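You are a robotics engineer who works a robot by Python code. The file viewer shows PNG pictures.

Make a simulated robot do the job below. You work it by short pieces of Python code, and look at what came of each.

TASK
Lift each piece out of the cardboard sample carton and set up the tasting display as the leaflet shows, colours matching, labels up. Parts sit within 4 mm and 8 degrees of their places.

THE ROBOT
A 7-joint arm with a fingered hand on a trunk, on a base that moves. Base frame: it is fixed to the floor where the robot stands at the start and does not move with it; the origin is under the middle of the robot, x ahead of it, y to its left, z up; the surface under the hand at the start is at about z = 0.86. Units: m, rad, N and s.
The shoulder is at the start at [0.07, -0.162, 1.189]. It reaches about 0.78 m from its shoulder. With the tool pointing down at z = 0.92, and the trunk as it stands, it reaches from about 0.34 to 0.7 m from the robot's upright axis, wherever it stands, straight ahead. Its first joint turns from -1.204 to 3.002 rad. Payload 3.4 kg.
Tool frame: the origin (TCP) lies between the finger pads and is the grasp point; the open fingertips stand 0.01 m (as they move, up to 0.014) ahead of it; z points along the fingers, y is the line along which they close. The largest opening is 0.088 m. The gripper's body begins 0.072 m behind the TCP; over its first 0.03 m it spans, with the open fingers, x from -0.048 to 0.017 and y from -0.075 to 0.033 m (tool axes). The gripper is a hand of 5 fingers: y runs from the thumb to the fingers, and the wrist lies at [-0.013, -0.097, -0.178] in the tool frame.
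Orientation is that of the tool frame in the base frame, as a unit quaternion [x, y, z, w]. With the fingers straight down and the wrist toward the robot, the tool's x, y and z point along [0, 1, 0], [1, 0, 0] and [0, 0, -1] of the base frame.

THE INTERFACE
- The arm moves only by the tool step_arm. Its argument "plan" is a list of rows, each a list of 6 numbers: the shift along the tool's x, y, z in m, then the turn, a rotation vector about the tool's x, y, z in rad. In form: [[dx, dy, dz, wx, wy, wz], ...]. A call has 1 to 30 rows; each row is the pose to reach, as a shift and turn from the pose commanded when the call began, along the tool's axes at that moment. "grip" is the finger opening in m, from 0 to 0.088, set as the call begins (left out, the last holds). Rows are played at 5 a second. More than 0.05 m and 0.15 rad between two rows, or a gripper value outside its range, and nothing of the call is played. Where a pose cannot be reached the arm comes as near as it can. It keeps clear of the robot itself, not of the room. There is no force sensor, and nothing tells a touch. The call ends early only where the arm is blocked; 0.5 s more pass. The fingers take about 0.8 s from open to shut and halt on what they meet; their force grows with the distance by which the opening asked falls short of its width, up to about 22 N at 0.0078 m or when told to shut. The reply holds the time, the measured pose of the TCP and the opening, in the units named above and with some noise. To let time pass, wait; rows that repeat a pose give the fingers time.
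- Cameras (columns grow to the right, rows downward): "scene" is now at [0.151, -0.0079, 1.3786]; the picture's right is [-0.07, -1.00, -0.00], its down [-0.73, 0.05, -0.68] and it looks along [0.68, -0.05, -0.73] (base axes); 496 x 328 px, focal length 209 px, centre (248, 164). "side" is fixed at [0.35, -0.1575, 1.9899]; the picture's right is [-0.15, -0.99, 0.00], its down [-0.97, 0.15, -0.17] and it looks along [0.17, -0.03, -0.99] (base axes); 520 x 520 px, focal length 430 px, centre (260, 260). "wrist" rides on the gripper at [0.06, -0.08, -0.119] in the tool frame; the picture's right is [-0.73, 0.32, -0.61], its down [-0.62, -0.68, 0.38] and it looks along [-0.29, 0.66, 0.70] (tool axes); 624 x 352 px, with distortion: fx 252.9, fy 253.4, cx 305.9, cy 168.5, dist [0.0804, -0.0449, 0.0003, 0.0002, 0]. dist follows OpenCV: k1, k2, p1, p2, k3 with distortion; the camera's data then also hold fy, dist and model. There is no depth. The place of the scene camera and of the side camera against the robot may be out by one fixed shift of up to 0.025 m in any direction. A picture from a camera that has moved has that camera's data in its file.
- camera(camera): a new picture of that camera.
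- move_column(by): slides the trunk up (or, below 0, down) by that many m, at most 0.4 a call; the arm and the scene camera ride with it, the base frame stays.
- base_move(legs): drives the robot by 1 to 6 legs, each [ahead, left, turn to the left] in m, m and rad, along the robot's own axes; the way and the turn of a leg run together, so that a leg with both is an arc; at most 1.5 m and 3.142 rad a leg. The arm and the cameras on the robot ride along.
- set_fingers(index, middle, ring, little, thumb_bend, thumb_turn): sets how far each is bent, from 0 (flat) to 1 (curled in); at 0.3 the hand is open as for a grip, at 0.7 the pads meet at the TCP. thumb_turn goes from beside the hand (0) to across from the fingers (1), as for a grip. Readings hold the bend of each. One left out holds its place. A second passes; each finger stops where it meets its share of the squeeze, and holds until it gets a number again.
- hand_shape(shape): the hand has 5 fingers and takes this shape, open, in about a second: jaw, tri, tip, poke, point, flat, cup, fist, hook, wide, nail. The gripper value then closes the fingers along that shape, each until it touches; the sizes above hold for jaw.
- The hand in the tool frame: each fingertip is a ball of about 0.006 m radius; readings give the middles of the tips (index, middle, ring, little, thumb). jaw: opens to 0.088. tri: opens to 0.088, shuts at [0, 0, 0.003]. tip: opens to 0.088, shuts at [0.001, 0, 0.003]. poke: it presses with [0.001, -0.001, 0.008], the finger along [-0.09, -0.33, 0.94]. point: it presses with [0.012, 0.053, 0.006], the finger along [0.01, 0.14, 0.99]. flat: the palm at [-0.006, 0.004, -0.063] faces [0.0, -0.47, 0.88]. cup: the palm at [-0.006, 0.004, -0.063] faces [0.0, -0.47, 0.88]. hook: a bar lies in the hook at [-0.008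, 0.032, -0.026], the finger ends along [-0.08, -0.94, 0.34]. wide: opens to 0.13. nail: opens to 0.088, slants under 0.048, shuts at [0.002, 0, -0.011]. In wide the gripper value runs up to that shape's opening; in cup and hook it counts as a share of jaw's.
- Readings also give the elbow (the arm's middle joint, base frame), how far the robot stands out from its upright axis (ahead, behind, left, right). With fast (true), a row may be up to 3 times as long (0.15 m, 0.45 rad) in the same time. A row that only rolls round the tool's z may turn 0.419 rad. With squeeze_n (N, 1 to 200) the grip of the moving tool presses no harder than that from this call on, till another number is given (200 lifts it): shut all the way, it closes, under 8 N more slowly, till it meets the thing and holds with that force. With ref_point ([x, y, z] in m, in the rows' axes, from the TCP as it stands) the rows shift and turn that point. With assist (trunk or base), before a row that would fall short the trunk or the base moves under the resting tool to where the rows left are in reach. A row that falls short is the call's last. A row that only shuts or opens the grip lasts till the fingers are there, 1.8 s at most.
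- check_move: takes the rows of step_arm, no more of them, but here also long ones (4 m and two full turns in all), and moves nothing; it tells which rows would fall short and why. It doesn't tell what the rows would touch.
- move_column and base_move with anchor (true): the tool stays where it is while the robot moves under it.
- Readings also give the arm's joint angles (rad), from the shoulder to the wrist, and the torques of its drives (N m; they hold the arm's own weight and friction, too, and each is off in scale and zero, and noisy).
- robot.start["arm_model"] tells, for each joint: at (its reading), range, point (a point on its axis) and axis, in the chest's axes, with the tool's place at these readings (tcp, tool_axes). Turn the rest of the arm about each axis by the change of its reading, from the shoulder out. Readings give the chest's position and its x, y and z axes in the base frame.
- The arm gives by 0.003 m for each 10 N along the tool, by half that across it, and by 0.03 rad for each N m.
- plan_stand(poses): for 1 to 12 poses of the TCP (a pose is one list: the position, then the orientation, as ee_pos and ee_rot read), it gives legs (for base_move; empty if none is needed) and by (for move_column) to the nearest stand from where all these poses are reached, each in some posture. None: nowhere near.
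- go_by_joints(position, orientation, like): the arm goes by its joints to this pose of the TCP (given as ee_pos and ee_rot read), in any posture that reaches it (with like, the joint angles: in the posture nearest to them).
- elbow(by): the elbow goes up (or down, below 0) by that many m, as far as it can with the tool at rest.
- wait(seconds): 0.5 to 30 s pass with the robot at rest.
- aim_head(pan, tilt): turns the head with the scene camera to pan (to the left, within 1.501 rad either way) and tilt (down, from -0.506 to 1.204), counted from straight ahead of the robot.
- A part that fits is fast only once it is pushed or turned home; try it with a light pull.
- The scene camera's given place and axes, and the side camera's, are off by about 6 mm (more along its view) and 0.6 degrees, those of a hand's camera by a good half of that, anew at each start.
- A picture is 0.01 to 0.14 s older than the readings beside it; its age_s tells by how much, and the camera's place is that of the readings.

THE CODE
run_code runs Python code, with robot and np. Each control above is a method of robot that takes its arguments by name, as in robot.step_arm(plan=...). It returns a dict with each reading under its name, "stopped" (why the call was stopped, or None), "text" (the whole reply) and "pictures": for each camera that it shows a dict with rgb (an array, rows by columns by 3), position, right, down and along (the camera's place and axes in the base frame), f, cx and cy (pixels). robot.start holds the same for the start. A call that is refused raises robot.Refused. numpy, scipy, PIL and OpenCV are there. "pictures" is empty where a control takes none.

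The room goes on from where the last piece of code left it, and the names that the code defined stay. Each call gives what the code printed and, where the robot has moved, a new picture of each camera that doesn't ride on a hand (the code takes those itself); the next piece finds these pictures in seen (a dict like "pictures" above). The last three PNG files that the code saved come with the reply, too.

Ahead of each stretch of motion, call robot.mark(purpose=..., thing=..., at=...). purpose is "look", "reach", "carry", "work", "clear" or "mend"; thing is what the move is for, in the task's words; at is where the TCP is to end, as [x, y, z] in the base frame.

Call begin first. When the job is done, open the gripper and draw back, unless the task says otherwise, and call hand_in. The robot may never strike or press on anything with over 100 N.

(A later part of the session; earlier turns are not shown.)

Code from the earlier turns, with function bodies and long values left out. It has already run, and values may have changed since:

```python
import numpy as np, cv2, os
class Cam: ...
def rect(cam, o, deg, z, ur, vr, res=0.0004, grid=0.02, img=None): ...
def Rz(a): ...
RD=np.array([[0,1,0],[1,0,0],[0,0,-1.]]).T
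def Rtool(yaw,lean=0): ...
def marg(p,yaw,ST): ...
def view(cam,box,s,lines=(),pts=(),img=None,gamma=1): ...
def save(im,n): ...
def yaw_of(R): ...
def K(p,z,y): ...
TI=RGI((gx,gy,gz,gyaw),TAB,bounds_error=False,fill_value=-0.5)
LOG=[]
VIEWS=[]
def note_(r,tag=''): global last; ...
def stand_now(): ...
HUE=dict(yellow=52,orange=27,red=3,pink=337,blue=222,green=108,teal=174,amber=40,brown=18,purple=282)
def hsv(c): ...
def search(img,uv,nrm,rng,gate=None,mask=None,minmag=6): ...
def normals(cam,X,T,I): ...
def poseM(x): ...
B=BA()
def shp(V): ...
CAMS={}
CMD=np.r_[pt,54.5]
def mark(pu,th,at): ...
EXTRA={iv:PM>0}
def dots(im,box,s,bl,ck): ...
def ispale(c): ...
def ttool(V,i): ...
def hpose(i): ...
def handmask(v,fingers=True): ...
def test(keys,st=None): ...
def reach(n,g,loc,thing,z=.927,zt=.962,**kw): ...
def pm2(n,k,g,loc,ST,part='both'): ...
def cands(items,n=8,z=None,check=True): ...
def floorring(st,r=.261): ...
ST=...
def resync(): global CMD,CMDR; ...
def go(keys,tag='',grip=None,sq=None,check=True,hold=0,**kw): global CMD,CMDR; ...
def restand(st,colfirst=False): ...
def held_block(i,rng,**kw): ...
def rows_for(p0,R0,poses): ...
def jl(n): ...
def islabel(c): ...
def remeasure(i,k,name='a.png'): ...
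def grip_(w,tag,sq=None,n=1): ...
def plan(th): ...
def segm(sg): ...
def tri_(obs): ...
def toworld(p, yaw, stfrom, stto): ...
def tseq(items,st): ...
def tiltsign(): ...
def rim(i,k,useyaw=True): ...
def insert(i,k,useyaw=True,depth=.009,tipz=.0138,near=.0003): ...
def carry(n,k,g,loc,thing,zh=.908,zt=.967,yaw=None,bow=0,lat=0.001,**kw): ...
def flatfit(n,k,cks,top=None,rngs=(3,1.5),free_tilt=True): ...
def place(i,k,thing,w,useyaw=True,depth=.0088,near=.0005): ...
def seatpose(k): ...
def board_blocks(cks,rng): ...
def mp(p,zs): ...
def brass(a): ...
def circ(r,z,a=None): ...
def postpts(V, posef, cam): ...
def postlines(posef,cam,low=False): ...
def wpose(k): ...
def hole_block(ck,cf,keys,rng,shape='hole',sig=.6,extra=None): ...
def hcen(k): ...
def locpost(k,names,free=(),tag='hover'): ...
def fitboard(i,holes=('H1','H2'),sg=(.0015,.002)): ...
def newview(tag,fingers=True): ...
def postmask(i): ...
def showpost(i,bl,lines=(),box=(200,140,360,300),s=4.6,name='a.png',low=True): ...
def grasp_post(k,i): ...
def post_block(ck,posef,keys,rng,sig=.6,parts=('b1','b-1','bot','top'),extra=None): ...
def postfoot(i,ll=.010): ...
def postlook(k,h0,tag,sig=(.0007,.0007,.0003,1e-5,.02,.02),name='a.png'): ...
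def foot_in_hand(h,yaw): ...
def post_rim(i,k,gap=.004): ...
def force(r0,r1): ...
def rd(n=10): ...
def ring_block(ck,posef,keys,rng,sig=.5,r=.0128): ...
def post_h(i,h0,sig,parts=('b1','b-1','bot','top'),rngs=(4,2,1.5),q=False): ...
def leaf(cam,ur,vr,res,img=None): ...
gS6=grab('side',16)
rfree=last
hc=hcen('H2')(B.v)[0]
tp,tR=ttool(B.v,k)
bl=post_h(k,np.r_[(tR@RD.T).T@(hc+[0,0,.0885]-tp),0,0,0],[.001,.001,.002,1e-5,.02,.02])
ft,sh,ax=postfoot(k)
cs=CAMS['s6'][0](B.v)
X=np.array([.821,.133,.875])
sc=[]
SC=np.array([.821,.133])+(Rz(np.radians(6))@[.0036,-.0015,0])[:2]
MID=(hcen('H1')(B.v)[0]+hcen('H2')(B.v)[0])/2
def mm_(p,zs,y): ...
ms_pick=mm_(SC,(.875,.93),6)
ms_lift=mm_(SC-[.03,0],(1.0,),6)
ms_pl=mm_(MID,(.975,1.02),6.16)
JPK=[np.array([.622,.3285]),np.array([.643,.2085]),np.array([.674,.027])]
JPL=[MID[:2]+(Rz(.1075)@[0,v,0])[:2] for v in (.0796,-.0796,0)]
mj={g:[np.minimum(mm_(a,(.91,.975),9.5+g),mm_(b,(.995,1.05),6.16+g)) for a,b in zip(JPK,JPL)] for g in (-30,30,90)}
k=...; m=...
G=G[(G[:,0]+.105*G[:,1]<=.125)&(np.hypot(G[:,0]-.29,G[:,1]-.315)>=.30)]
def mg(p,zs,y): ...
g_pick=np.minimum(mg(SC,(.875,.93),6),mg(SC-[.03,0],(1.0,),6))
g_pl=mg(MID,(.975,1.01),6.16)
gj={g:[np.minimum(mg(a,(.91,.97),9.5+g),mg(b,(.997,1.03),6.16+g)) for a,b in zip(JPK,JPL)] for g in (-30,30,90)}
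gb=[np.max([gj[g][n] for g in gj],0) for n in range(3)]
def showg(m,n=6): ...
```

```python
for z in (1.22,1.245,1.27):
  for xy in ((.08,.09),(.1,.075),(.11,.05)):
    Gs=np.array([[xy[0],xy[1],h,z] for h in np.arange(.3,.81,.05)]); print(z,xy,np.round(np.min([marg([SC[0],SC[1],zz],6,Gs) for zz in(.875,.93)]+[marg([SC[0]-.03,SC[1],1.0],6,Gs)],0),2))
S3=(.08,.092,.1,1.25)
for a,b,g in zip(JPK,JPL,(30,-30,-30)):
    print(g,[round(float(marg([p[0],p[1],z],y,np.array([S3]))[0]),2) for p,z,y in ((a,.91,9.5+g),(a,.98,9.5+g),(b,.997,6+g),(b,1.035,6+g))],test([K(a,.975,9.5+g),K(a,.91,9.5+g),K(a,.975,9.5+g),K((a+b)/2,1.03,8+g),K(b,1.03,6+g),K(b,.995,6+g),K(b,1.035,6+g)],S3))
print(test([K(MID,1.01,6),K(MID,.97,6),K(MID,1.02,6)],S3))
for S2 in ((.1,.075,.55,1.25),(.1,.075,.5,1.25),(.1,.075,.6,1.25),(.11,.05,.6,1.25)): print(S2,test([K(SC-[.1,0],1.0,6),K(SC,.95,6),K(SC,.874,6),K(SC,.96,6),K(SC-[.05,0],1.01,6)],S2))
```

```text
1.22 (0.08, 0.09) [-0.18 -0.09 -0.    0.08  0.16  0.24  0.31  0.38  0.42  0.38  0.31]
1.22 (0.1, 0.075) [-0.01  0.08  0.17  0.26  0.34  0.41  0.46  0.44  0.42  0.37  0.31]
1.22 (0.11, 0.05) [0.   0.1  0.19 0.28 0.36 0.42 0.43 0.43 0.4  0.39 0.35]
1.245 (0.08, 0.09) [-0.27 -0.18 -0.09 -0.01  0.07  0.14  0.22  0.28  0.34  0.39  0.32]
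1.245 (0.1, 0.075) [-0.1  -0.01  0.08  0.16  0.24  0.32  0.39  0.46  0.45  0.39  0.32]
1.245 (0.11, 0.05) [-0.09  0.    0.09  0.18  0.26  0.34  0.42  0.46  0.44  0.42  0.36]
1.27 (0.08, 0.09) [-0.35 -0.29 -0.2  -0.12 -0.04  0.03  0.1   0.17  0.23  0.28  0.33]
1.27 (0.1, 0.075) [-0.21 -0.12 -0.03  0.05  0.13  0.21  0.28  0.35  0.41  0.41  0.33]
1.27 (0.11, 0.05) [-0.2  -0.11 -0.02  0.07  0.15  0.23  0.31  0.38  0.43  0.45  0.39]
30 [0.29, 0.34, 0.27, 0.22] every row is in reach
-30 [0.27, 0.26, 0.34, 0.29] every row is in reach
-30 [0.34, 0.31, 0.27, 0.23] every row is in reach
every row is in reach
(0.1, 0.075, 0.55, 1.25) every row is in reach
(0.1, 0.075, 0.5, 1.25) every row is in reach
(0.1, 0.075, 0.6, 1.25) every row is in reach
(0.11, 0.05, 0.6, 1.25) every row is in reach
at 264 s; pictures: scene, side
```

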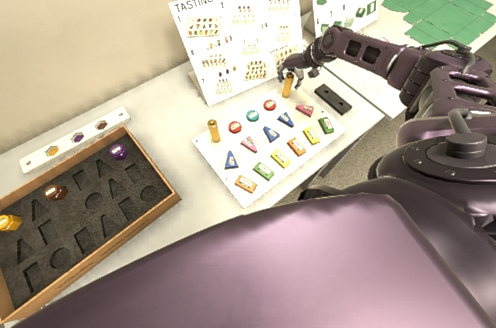

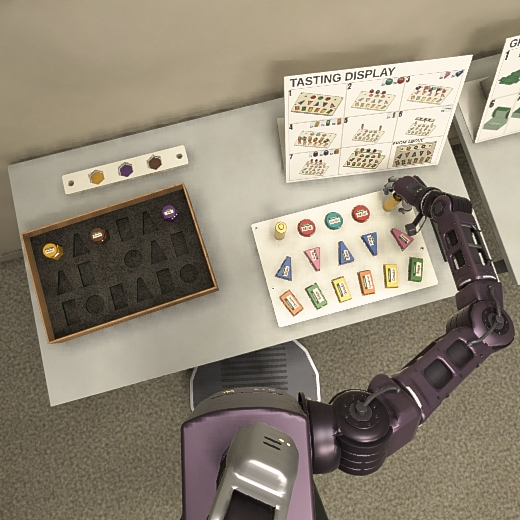

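```python
print(HUE)
def hexpts(ap,z,c=(0,0),n=7,trim=.16):
    X=[];N=[]
    for k in range(6):
        a=np.radians(30+60*k); nn=np.array([np.cos(a),np.sin(a),0]); tt=np.array([-nn[1],nn[0],0]); s=np.linspace(-1+2*trim,1-2*trim,n)*.0105
        X.append(np.r_[c,z]+nn*ap+s[:,None]*tt); N.append(np.tile(nn,(n,1)))
    return np.concatenate(X),np.concatenate(N)
def hexline(ap,z,c=(0,0)): return circ(ap/np.cos(np.pi/6),z,np.radians(np.arange(0,361,60.)))+np.r_[c,0]
B.add('sshape',[.170,.028,.014,.1493,.0796,.0187,.010],[.002,.002,.001,.0002,.001,.001,.001])
B.add('shelf',[SC[0],SC[1],.875,np.radians(6),0,0],[.003,.003,.001,.02,.002,.002])
JC=dict(amber=1,purple=0,brown=-1)
def jcol(a,col):
    h=hsv(a)
    if col=='amber': return (h[...,0]>25)&(h[...,0]<52)&(h[...,1]>.5)
    if col=='purple': return (h[...,0]>265)&(h[...,0]<330)&(h[...,1]>.22)
    return ((h[...,0]<30)|(h[...,0]>345))&(h[...,1]>.3)
def hex_block(ck,posef,keys,col,rng,sig=.6,extra=None):
    camf,cks,img,mask=CAMS[ck]
    if extra is not None: mask=extra if mask is None else mask|extra
    def model(V):
        p,R=posef(V); cw_,cd,_,ci=V['pk']; s=V['sshape']; c=(0,JC[col]*s[4]); out=[hexpts(s[5]+o,z,c) for o,z in ((cw_,0),(0,-cd),(0,-s[6]),(-ci,-s[6]))]
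        return camf(V),np.array([o[0] for o in out])@R.T+p,out[0][1]@R.T
    cam,X,N=model(B.v); q=(X[0]-cam.pos)@cam.R
    if q[:,2].min()<.03 or (np.abs(q[:,0]/q[:,2])>1.4).all() or (np.abs(q[:,1]/q[:,2])>.9).all(): return None
    T_=np.cross([0,0,1.],N); uv0,nr=normals(cam,X[1],T_,X[1]-N*.003); uv=cam.proj(X); t=((uv-uv0)*nr).sum(-1); i=np.arange(X.shape[1])
    sel=np.array([0,1,3])[np.argmin(t[[0,1,3]],0)]
    ob,ok=search(img,uv[sel,i],nr,rng,lambda a,b:jcol(a,col)&ispale(b)&(hsv(b)[...,2]>.2),mask)
    S_l=[sel[ok]];I_l=[i[ok]];O_l=[ob[ok]]
    if rng<=2 and not isinstance(ck,str):
        lum=lambda a:a.sum(-1); pale=ispale
        for e,cond,gate in ((1,(t[1]-t[2]>1.8)&(t[0]-t[1]>1.8),lambda a,b:pale(b)&pale(a)&(lum(b)>lum(a)*1.1)),(0,(t[0]-t[1]>1.8)&(t[0]-t[3]>1.8),lambda a,b:pale(b)&pale(a))):
            ob,ok=search(img,uv[e],nr,min(rng,1.25),gate,mask,minmag=5); ok&=cond; S_l.append(np.full(ok.sum(),e)); I_l.append(i[ok]); O_l.append(ob[ok])
    sel,ii,ob=np.concatenate(S_l),np.concatenate(I_l),np.concatenate(O_l)
    if len(ii)<5: return None
    def f(V):
        cam,X,_=model(V); return ((cam.proj(X[sel,ii])-ob)*nr[ii]).sum(1)
    f.ob=ob; f.ck=ck; f.n=col; return (f,cks+keys+['sshape'],sig)
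def sedge_block(ck,posef,keys,rng,sig=.6,extra=None,sides=(0,1,2,3),ratio=1.06):
    camf,cks,img,mask=CAMS[ck]
    if extra is not None: mask=extra if mask is None else mask|extra
    def model(V):
        p,R=posef(V); L,W=V['sshape'][:2]; X=[];N=[]; t=np.linspace(-.95,.95,60); u=np.linspace(-.7,.7,9)
        for k in sides:
            s=1 if k%2==0 else -1
            if k<2: X.append(np.stack([0*t+s*W,t*L,0*t],1)); N.append(np.tile([s,0,0.],(len(t),1)))
            else: X.append(np.stack([u*W,0*u+s*L,0*u],1)); N.append(np.tile([0,s,0.],(len(u),1)))
        X=np.concatenate(X)-[0,0,.0003]; return camf(V),X@R.T+p,np.concatenate(N)@R.T
    cam,X,N=model(B.v); q=(X-cam.pos)@cam.R; vis=(q[:,2]>.03)&(np.abs(q[:,0])<1.3*q[:,2])&(np.abs(q[:,1])<.8*q[:,2])
    uv,nr=normals(cam,X,np.cross([0,0,1.],N),X-N*.003); uv=np.where(vis[:,None],uv,0); nr=np.where(vis[:,None],nr,[1,0])
    ob,ok=search(img,uv,nr,rng,lambda a,b:ispale(a)&(a.sum(-1)>ratio*b.sum(-1))&(a.sum(-1)>300),mask); ok&=vis
    if ok.sum()<5: return None
    ob,nr=ob[ok],nr[ok]
    def f(V):
        cam,X,_=model(V); return ((cam.proj(X[ok])-ob)*nr).sum(1)
    f.ob=ob; f.ck=ck; f.n='edge'; return (f,cks+keys+['sshape'],sig)
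def shole(posef,s):
    def f(V):
        p,R=posef(V); return p+R@[0,s*V['sshape'][3],0],R
    return f
def shelf_blocks(ck,posef,keys,rng,sig=.6,extra=None,cols=('amber','purple','brown'),edges=True,holes=(1,-1)):
    ex=EXTRA.pop(ck,None)
    bl=[hex_block(ck,posef,keys,c_,rng,sig,extra) for c_ in cols]+[hole_block(ck,shole(posef,s),keys,rng,sig=sig,extra=extra) for s in holes]+([sedge_block(ck,posef,keys,rng,sig*1.3,extra)] if edges else [])
    if ex is not None: EXTRA[ck]=ex
    return [b for b in bl if b]
def shelflines(posef,cam=None):
    p,R=posef(B.v); L,W,Tk,hv,pv,ap,D=B.v['sshape']; o=[]
    for z in (0,-Tk): o.append(np.concatenate([np.linspace(a,b,20) for a,b in zip([[W,L,z],[-W,L,z],[-W,-L,z],[W,-L,z]],[[-W,L,z],[-W,-L,z],[W,-L,z],[W,L,z]])]))
    for s in (1,-1): o+=[circ(.00925,0)+[0,s*hv,0],circ(.00735,-.002)+[0,s*hv,0]]
    for s in (1,0,-1): o+=[hexline(ap+.002,0,(0,s*pv)),hexline(ap-.002,-D,(0,s*pv))]
    o=[l@R.T+p for l in o]
    if cam is not None:
        oo=[]
        for l in o:
            q=(l-cam.pos)@cam.R; ok=(q[:,2]>.03)&(np.abs(q[:,0])<1.35*q[:,2])&(np.abs(q[:,1])<.9*q[:,2])
            for s_ in np.split(np.arange(len(l)),np.where(np.diff(ok))[0]+1):
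                if ok[s_[0]] and len(s_)>1: oo.append(l[s_])
        o=oo
    return o
spose=lambda V:poseM(V['shelf'])
for rng in (2,1.5,1.5):
    bl=shelf_blocks('s6',spose,['shelf'],rng,sig=1)
    for it in range(2): rr=B.step(bl,['shelf','sshape'])
print([(b[0].n,len(b[0].ob),round(float(np.median(np.abs(r))),2)) for b,r in zip(bl,rr)]); print(np.round(B.v['shelf']*1e3,1),np.degrees(B.v['shelf'][3]),np.round(B.v['sshape']*1e3,1),np.round(B.sd['sshape']*1e3,2))
box=(55,135,200,200); save(dots(view(cs,box,10,shelflines(spose),img=gS6['rgb']),box,10,bl,'s6'),'a.png')
```

```text
{'yellow': 52, 'orange': 27, 'red': 3, 'pink': 350, 'blue': 222, 'green': 98, 'teal': 174, 'amber': 40, 'brown': 18, 'purple': 282}
[('amber', 40, 0.16), ('purple', 41, 0.05), ('brown', 41, 0.06), ('hole', 32, 0.16), ('hole', 32, 0.08), ('edge', 138, 0.06)]
[825.1 132.3 875.  106.2   0.    0. ] 6.087405475965722 [169.4  27.9  14.  149.3  79.6  18.6  10.4] [0.78 0.34 1.   0.2  0.42 0.28 0.82]
at 264 s; pictures: a.png
```

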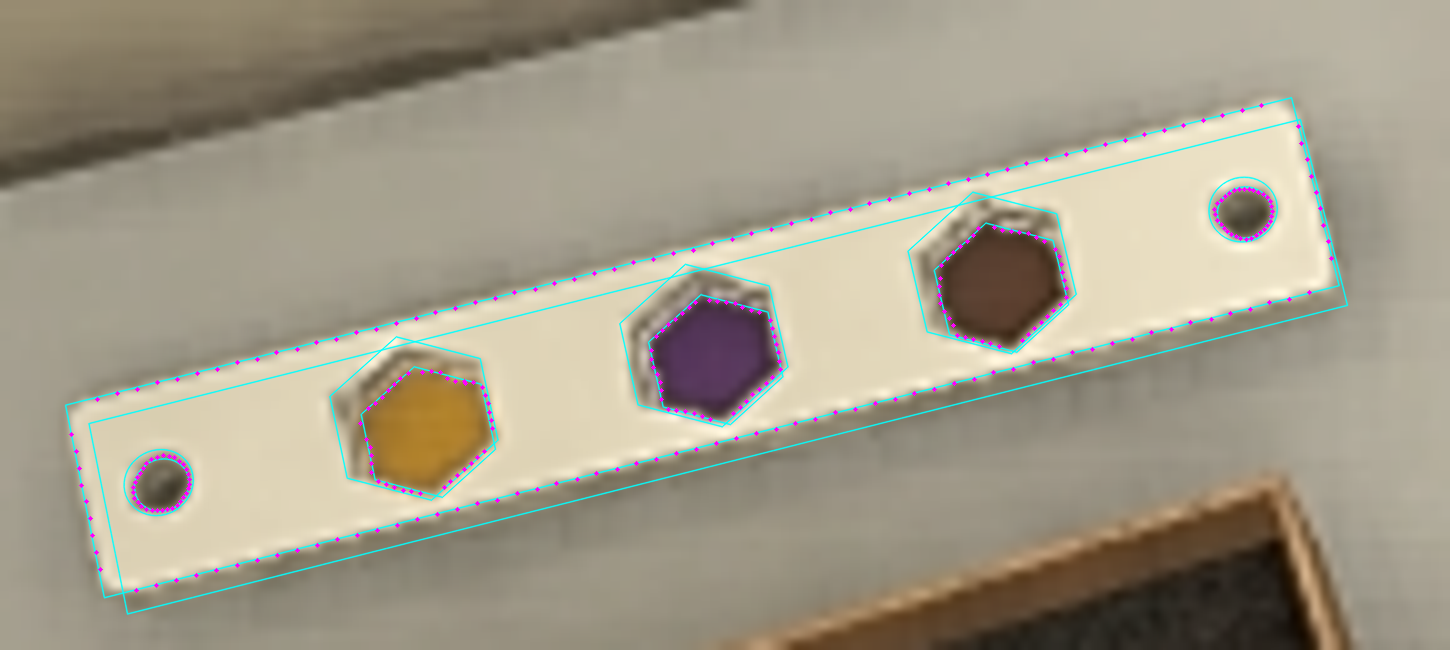

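```python
S2=(.1,.075,.52,1.25); SC=B.v['shelf'][:2].copy(); ys=np.degrees(B.v['shelf'][3])
pw,yw=toworld((.735,.085),14,stand_now(),S2); print(pw,yw)
mark('reach','shelf',[SC[0],SC[1],.875])
go([[CMD[0],CMD[1],1.02,CMD[3]],[pw[0],pw[1],1.075,yw]],'up',grip=.072,rad=.02)
restand(S2); print(CMD)
```

```text
[ 0.6465 -0.4681] -21.75256641616337
up: t=266.4 p=[ 0.6442 -0.4677  1.0767] yaw=-21.76 tilt=[0.13 0.22] w=0.071 q=[ 1.12  1.07 -1.18  1.74  0.84 -1.21  0.99] stop=None
   rows 10 ee-cmd [-2.3  0.4  1.7] fk-cmd [-2.6  2.2  3. ] dyaw 0.14 chest z 1.3197
base: t=268.6 p=[0.7314 0.0886 1.0765] yaw=14.38 tilt=[-0.25  0.05] w=0.071 q=[ 1.12  1.07 -1.18  1.74  0.84 -1.21  0.99] stop=None
  stand (0.0975, 0.0743, 0.526, 1.3193)
col: t=270.0 p=[0.7307 0.09   1.0068] yaw=14.38 tilt=[-0.16 -0.02] w=0.071 q=[ 1.13  1.08 -1.19  1.74  0.84 -1.2   0.99] stop=None
[ 0.7308  0.0896  1.0074 14.4272]
at 270 s; pictures: scene, side
```

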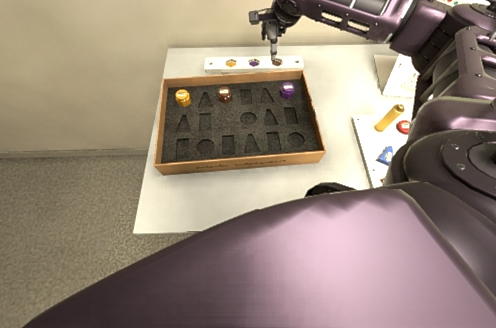

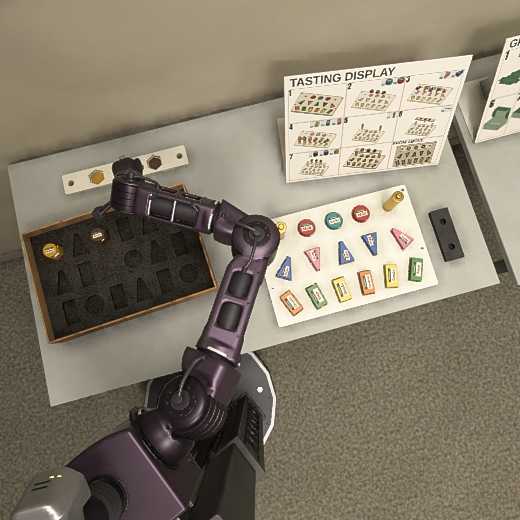

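```python
iw=newview('on the way to shelf')
go([[SC[0],SC[1]-.001,.955,ys],[SC[0],SC[1]-.001,.903,ys]],'hover',rad=.025)
i=newview('hover shelf')
def fit_shelf_view(i,free=()):
    B.prior['d%d'%i]=(np.zeros(6),np.array([.0015]*3+[.002]*3))
    for rng in (5,3,2,1.5):
        bl=shelf_blocks(i,spose,['shelf'],rng)
        for it in range(2): rr=B.step(bl,['d%d'%i]+list(free),c=max(1,rng/2))
    print(i,[(b[0].n,len(b[0].ob),round(float(np.median(np.abs(r))),2)) for b,r in zip(bl,rr)],'d',np.round(B.v['d%d'%i]*1e3,1),'true-cmd',np.round((ttool(B.v,i)[0]-VIEWS[i]['cmd'][:3])*1e3,1)); return bl
b1=fit_shelf_view(iw); b2=fit_shelf_view(i)
for k,b,nm in ((iw,b1,'b.png'),(i,b2,'a.png')):
    c=CAMS[k][0](B.v); box=(0,0,480,352); save(dots(view(c,box,3,shelflines(spose,c)),box,3,b,k),nm)
```

```text
hover: t=271.8 p=[0.8272 0.1334 0.9019] yaw=6.00 tilt=[-0.09  0.08] w=0.0711 q=[ 1.09  0.63 -1.19  0.92  0.74 -0.92  0.86] stop=None
   rows 7 ee-cmd [ 2.1  2.1 -1.1] fk-cmd [1.  0.7 0.1] dyaw 0.07 chest z 1.2504
104 [('amber', 66, 0.18), ('purple', 62, 0.14), ('brown', 74, 0.12), ('hole', 34, 0.16), ('edge', 111, 0.11)] d [-0.5 -2.7  0.   0.6  2.4 -1.3] true-cmd [-0.5 -2.8  0.4]
105 [('amber', 86, 0.46), ('purple', 86, 0.33), ('brown', 33, 0.16), ('hole', 43, 0.09), ('hole', 41, 0.3), ('edge', 100, 0.25)] d [-2.3 -3.1  0.3 -0.8  1.2 -0.5] true-cmd [-1.  -1.7 -0.3]
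at 272 s; pictures: scene, side, b.png, a.png
```

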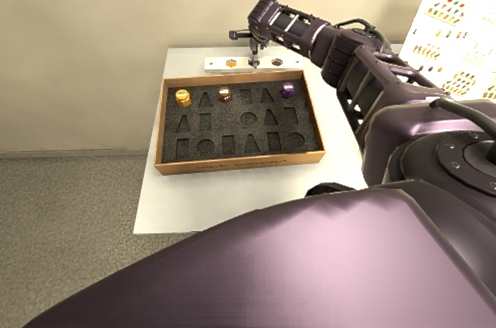

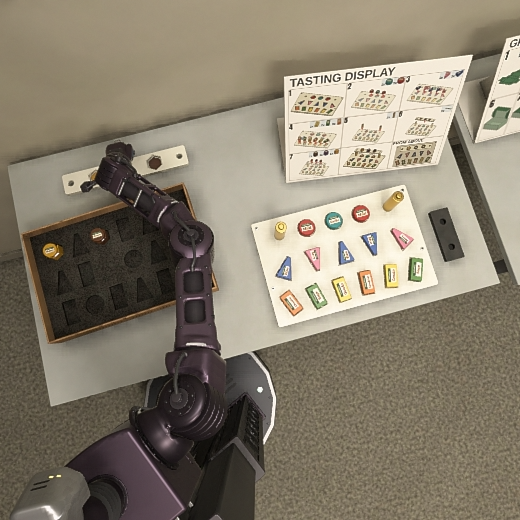

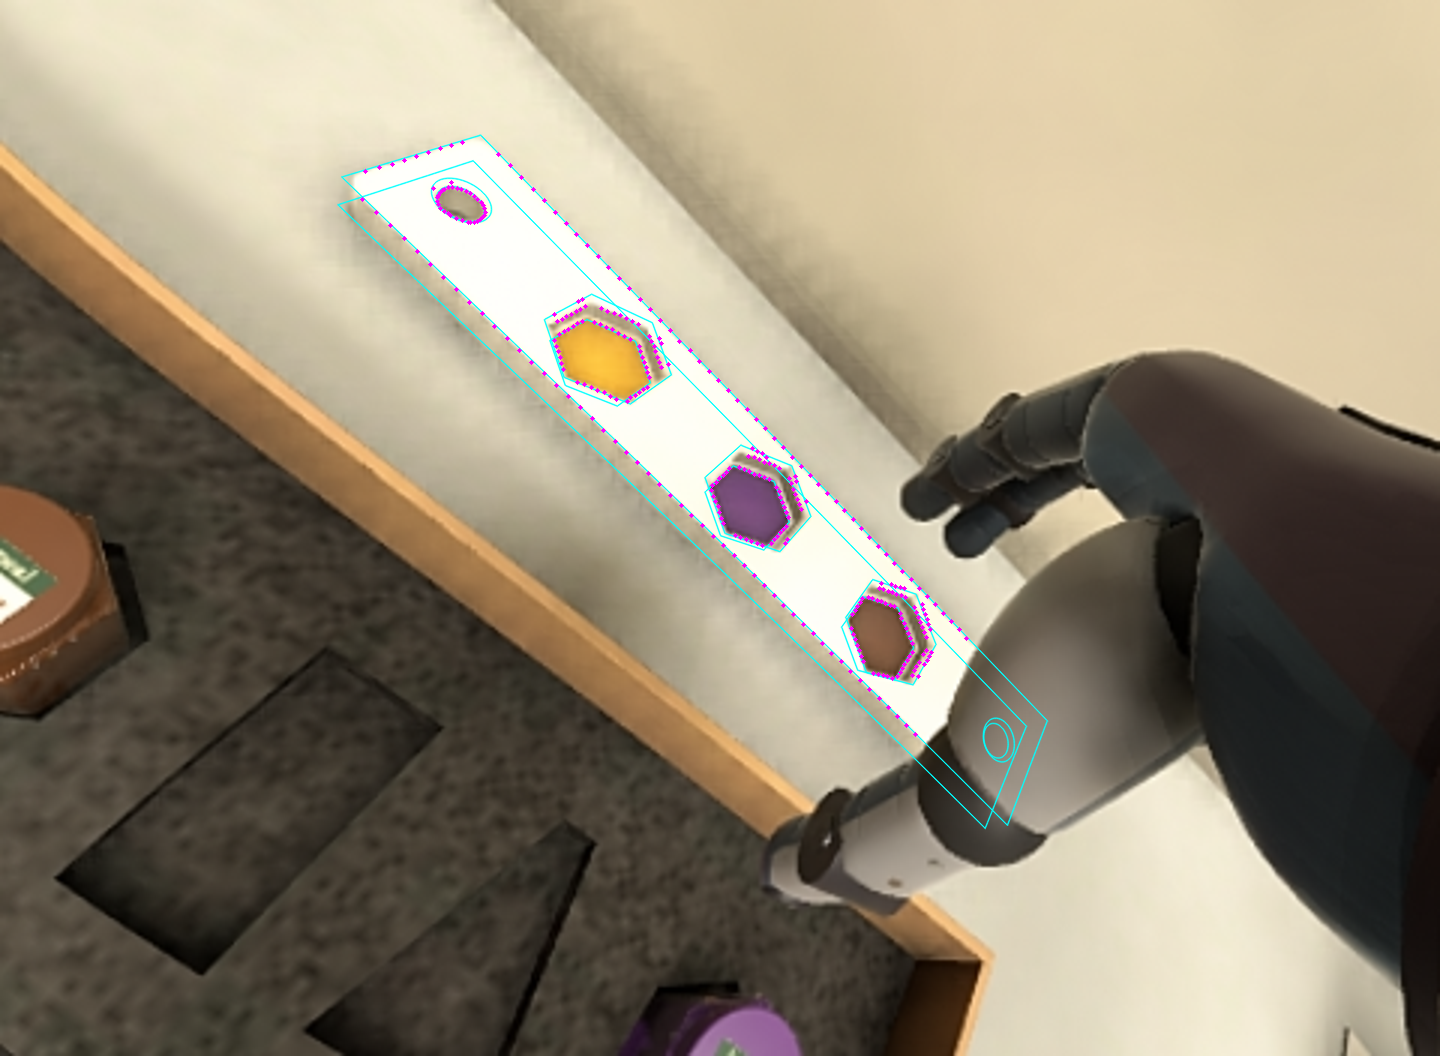

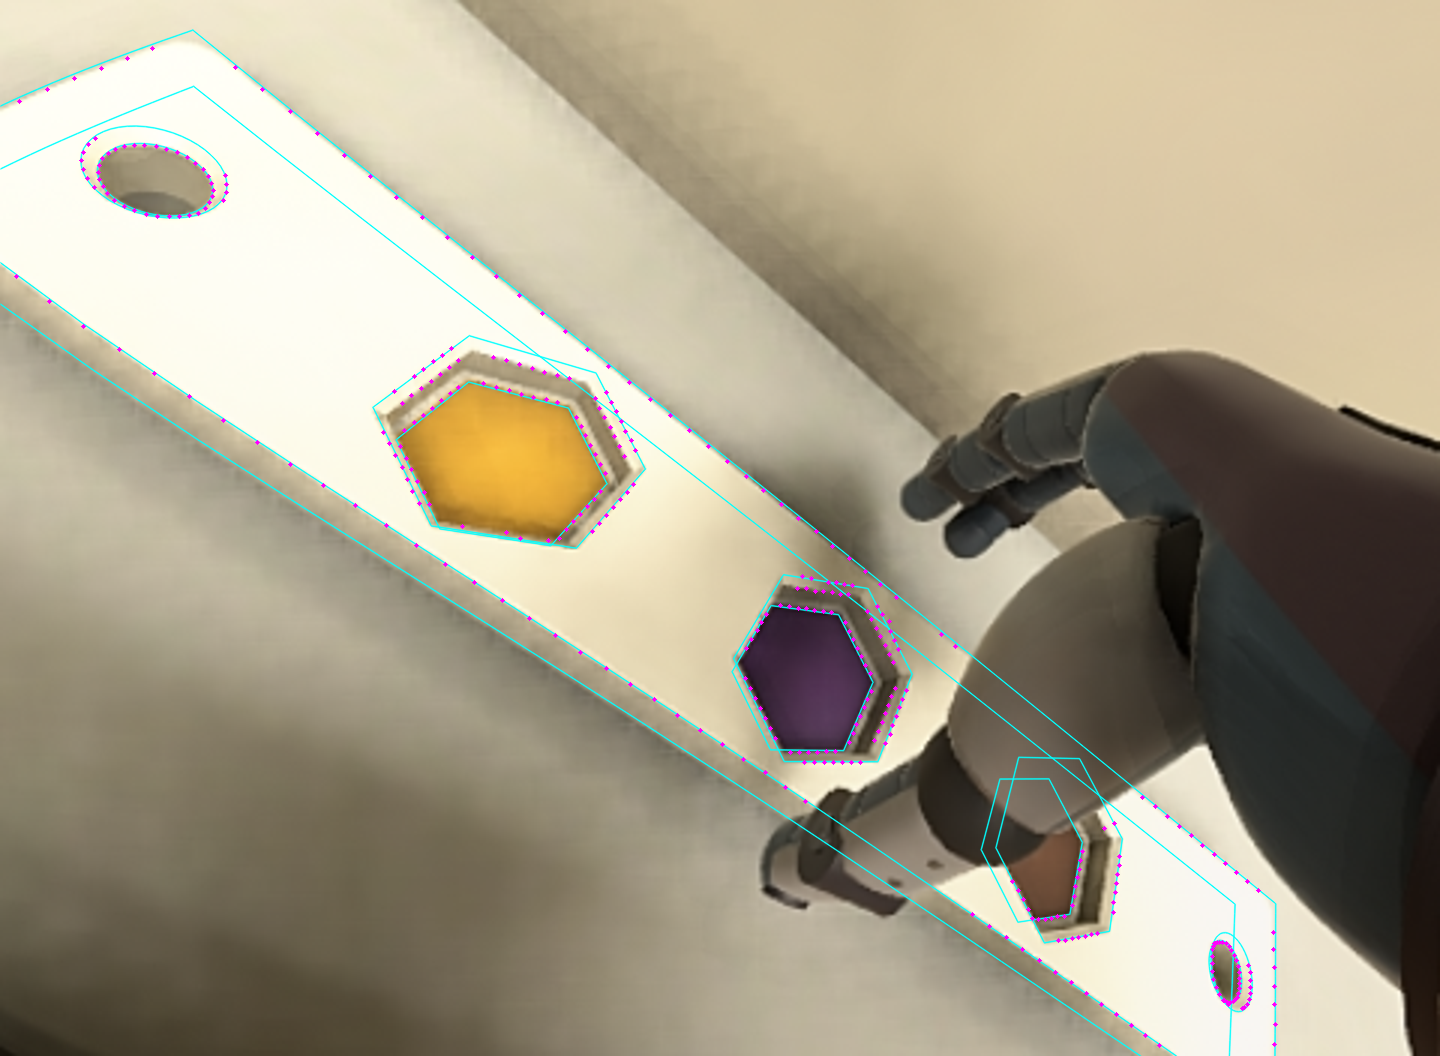

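```python
B.prior['shelf']=(B.v['shelf'].copy(),np.array([.005,.005,.003,.02,.0005,.0005]))
for k in (iw,i): B.prior['d%d'%k]=(np.array([0,.0006,0,0,0,0.]),np.array([.0007,.0007,.0006]+[.0015]*3))
for rng in (2,1.5,1.5):
    bl=shelf_blocks(iw,spose,['shelf'],rng)+shelf_blocks(i,spose,['shelf'],rng)
    for it in range(2): rr=B.step(bl,['shelf','sshape','d%d'%iw,'d%d'%i])
print([(b[0].n,len(b[0].ob),round(float(np.median(np.abs(r))),2)) for b,r in zip(bl,rr)]); print(np.round(B.v['shelf']*1e3,1),np.degrees(B.v['shelf'][3]),np.round(B.sd['shelf']*1e3,2),np.round(B.v['sshape']*1e3,1),np.round(B.sd['sshape']*1e3,2))
for k in (iw,i): print(np.round(B.v['d%d'%k]*1e3,1),np.round((ttool(B.v,k)[0]-VIEWS[k]['cmd'][:3])*1e3,1),yaw_of(ttool(B.v,k)[1]))
c=CAMS[i][0](B.v); box=(0,0,240,210); save(np.concatenate([view(c,(0,20,120,150),6,gamma=1.5),view(c,(0,20,120,150),6,shelflines(spose,c),gamma=1.5)],1),'a.png')
box=(130,170,310,300); save(view(c,box,8,shelflines(spose,c)[2:]),'b.png')
print(np.round(np.array(last['fingertips'])*1e3,1))
```

```text
[('amber', 67, 0.12), ('purple', 62, 0.12), ('brown', 73, 0.14), ('hole', 34, 0.15), ('edge', 112, 0.15), ('amber', 87, 0.11), ('purple', 85, 0.09), ('brown', 33, 0.14), ('hole', 43, 0.12), ('hole', 41, 0.18), ('edge', 100, 0.16)]
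[826.8 135.8 874.7 107.4   0.1   0. ] 6.1550974369950495 [0.51 0.51 0.44 1.24 0.47 0.5 ] [169.2  27.9  14.  149.3  79.6  18.9  10. ] [0.16 0.06 1.   0.2  0.06 0.03 0.13]
[ 0.7  0.8 -0.1 -0.1  0.1 -0.6] [0.7 0.7 0.3] 14.392697239775009
[-0.8  0.3  0.1 -0.5 -0.4  0.5] [ 0.6  1.7 -0.5] 6.1061006000552585
[[  8.1  42.    2.6]
 [ -6.7  42.4   4. ]
 [-20.7  -6.2 -45.6]
 [-30.   -6.4 -52.1]
 [ -0.3 -43.3   2.2]]
at 272 s; pictures: a.png, b.png
```

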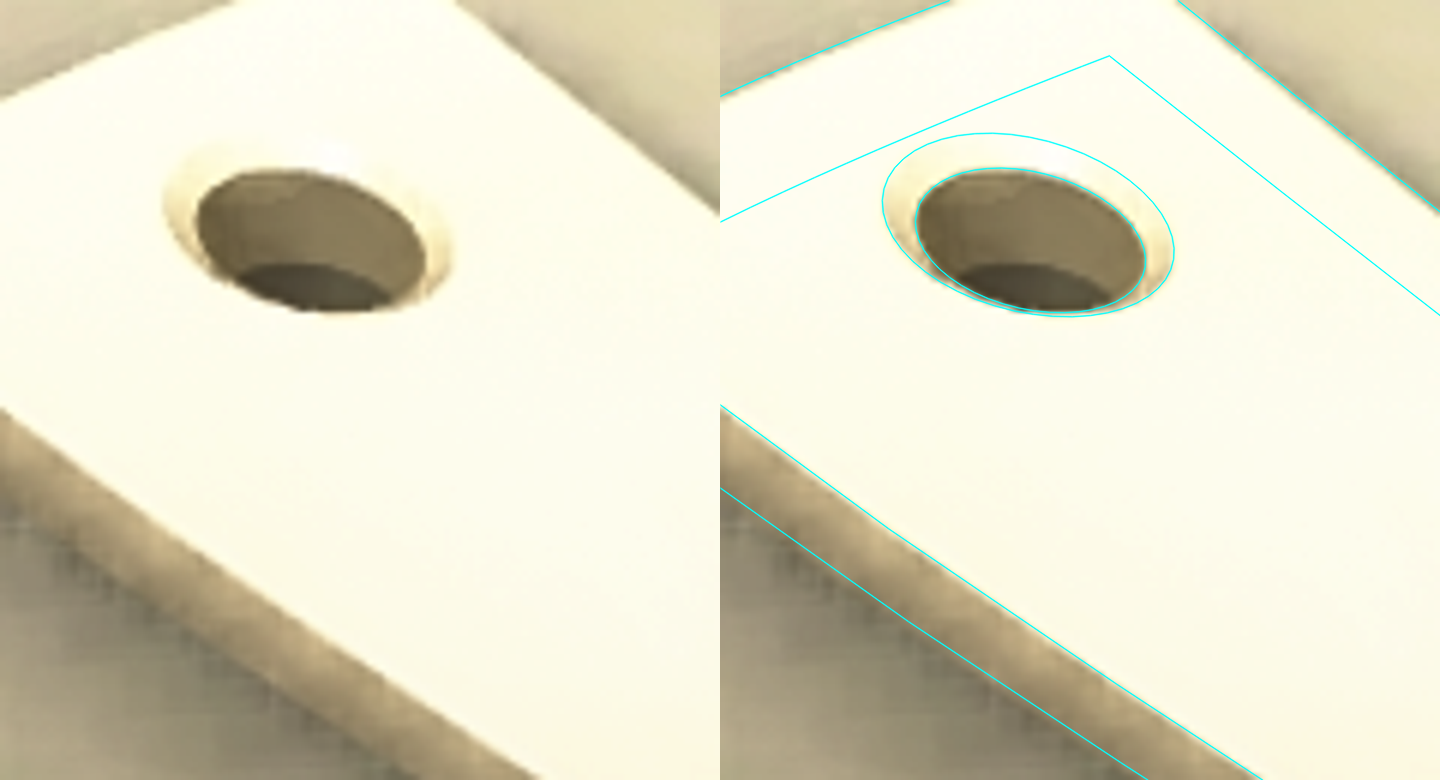

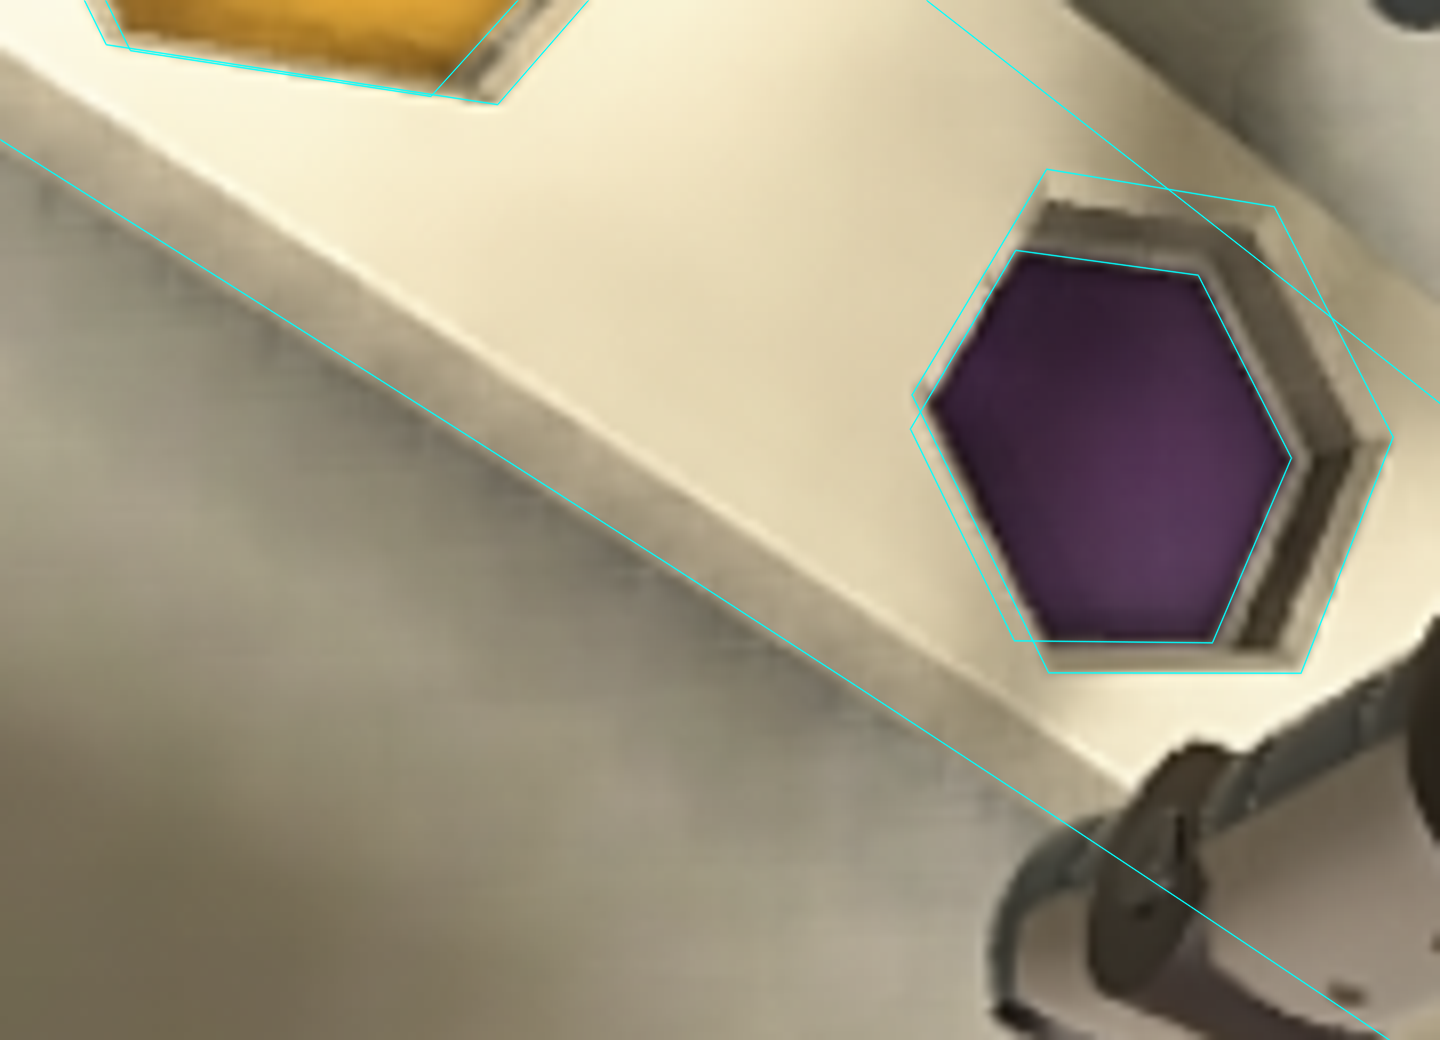

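```python
x_=B.v['shelf']; tp,tR=ttool(B.v,i); off=tp-CMD[:3]; yo=yaw_of(tR)-CMD[3]
t=np.r_[x_[:2]+.0008*np.array([np.cos(x_[3]),np.sin(x_[3])]),x_[2]-.0001]-off; yaw=np.degrees(x_[3])-yo; print(t,yaw)
r0=last
go([np.r_[t+[0,0,.016],yaw],np.r_[t,yaw]],'down',vmax=.009,rad=.005,v1=.003)
force(r0,last)
j=newview('at shelf'); bl=fit_shelf_view(j); tp,tR=ttool(B.v,j); print('tcp-shelf',np.round(Rz(x_[3]).T@(tp-x_[:3])*1e3,2),yaw_of(tR)-np.degrees(x_[3]))
c=CAMS[j][0](B.v); box=(160,110,460,352); save(view(c,box,4.5,shelflines(spose,c)[:2]),'a.png')
```

```text
[0.827  0.1342 0.875 ] 6.136402312905513
down: t=273.1 p=[0.8279 0.1354 0.8734] yaw=6.16 tilt=[-0.09  0.08] w=0.0711 q=[ 1.06  0.57 -1.19  0.79  0.73 -0.84  0.84] stop=None
   rows 4 ee-cmd [ 0.9  1.2 -1.6] fk-cmd [0.6 0.1 0.3] dyaw -0.04 chest z 1.2504
   force on the world N [ 2.7  0.8 -1.8] moment [-0.01  0.46  0.15] dtorque [ 0.03 -0.58 -0.31 -0.39  0.16  0.05 -0.09]
106 [('amber', 81, 0.11), ('purple', 59, 0.11), ('brown', 51, 0.11), ('hole', 40, 0.14), ('hole', 39, 0.15), ('edge', 66, 0.17)] d [-0.1  0.3  0.9 -0.7 -0.6 -0.4] true-cmd [0.3 1.  0. ]
tcp-shelf [ 0.46 -0.7   0.38] -0.0314026259898581
at 273 s; pictures: scene, side, a.png
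```

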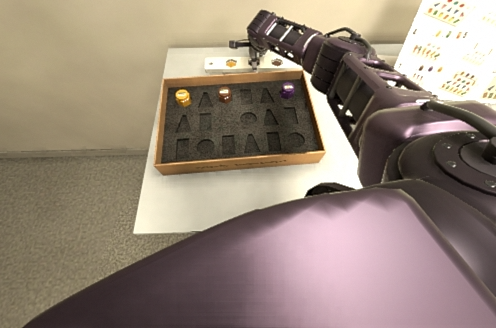

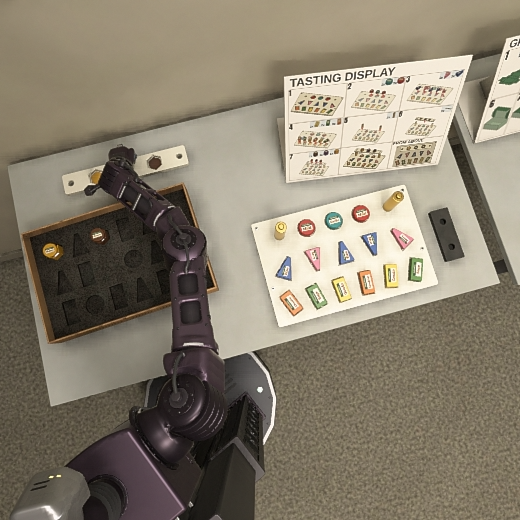

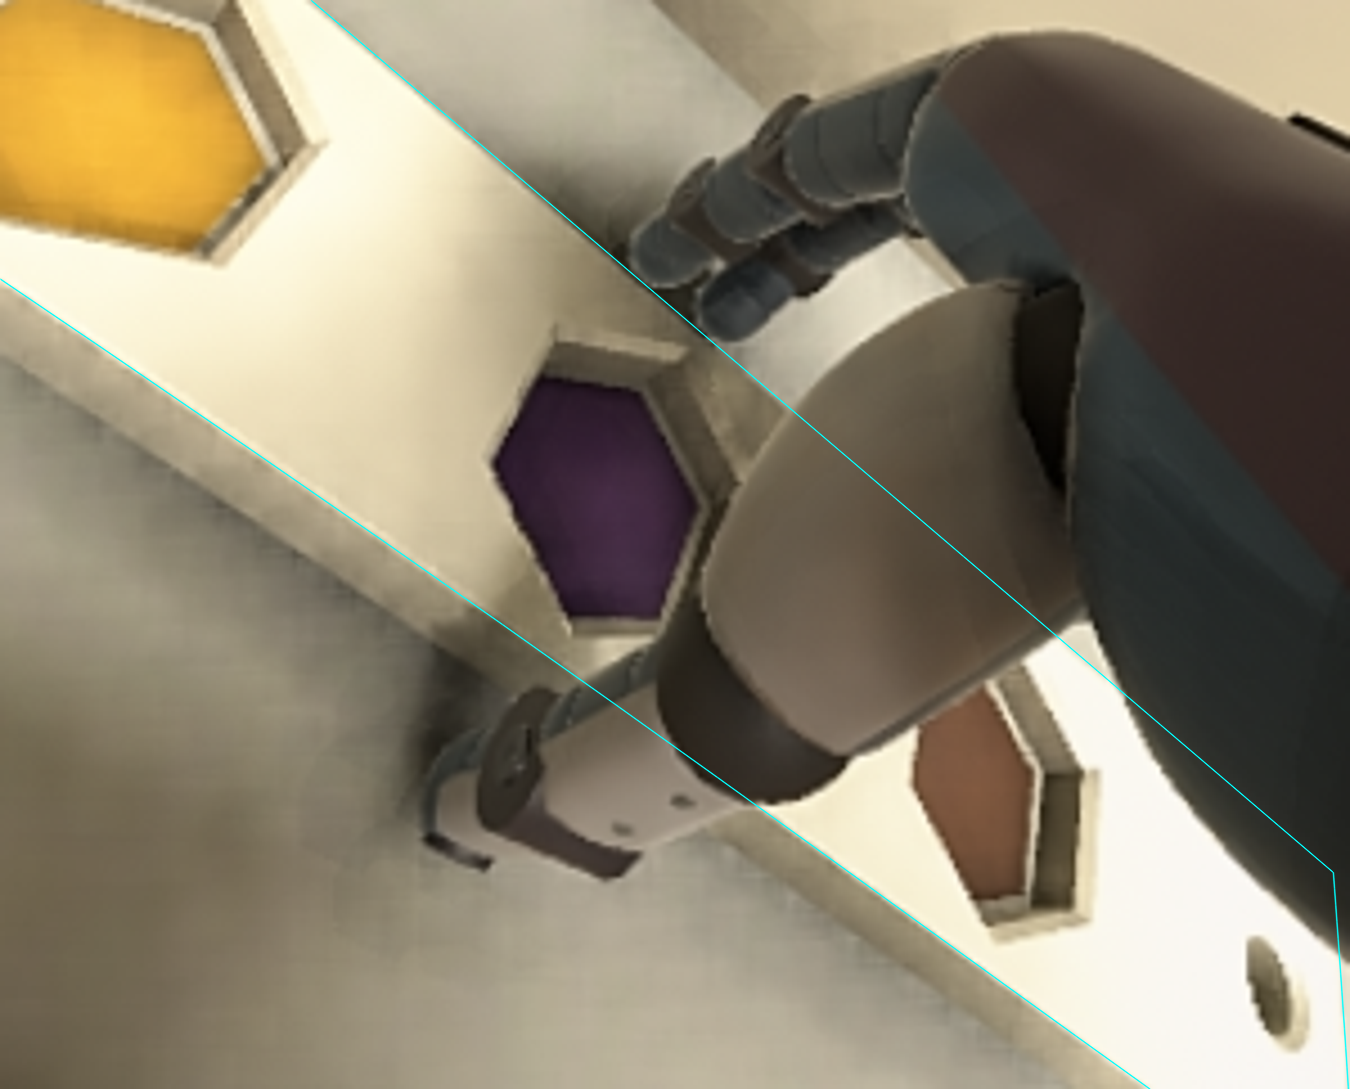

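```python
r0=last
rows=rows_for(CMD[:3],Rtool(CMD[3]),[(CMD[:3]+[0,.0003,-.0009],Rtool(CMD[3]))]*6)
r=robot.step_arm(plan=rows,grip=0.0,squeeze_n=16); CMD=CMD+[0,.0003,-.0009,0]; note_(r,'shut'); force(r0,last)
print(np.round(np.array(last['fingertips'])*1e3,1)[[0,1,4]].tolist(),last['bend'])
def shelf_h(i,h0,sig=(.002,.002,.002,.03,.03,.03),rngs=(5,3,2,1.5),edges=True):
    B.add('h%d'%i,h0,sig)
    for rng in rngs:
        bl=shelf_blocks(i,hpose(i),['h%d'%i],rng,edges=edges)
        for it in range(2): rr=B.step(bl,['h%d'%i],c=max(1,rng/2))
    print('  ',i,'shelf h',np.round(B.v['h%d'%i][:3]*1e3,2),'yaw,tilt',np.round(np.degrees(B.v['h%d'%i][3:]),2),'sd',np.round(B.sd['h%d'%i][:3]*1e3,2),[(b[0].n,len(b[0].ob),round(float(np.median(np.abs(r))),2)) for b,r in zip(bl,rr)]); return bl
j=newview('shelf gripped'); bl=shelf_h(j,[-.0005,.0005,.0005,0,0,0])
c=CAMS[j][0](B.v); box=(160,110,460,352); save(dots(view(c,box,4.5,shelflines(hpose(j),c)[:2]),box,4.5,bl,j),'a.png')
```

```text
shut: t=275.2 p=[0.8274 0.1349 0.8725] yaw=6.16 tilt=[-0.09  0.08] w=0.0475 q=[ 1.06  0.57 -1.19  0.8   0.72 -0.84  0.84] stop=None
   force on the world N [-1.5 -0.7  1.7] moment [ 0.05 -0.22 -0.05] dtorque [ 0.53  0.57 -0.05  0.22 -0.09  0.01  0.05]
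[[6.5, 31.5, 3.2], [-7.0, 32.3, 3.3], [-0.2, -30.4, 2.8]] [0.46, 0.46, 1.0, 1.0, 0.53, 1.0]
   107 shelf h [ 0.22 -0.06  0.99] yaw,tilt [ 0.05 -0.02  0.06] sd [0.04 0.05 0.05] [('amber', 83, 0.1), ('purple', 39, 0.16), ('brown', 48, 0.1), ('hole', 41, 0.12), ('hole', 39, 0.17), ('edge', 64, 0.15)]
at 275 s; pictures: scene, side, a.png
```

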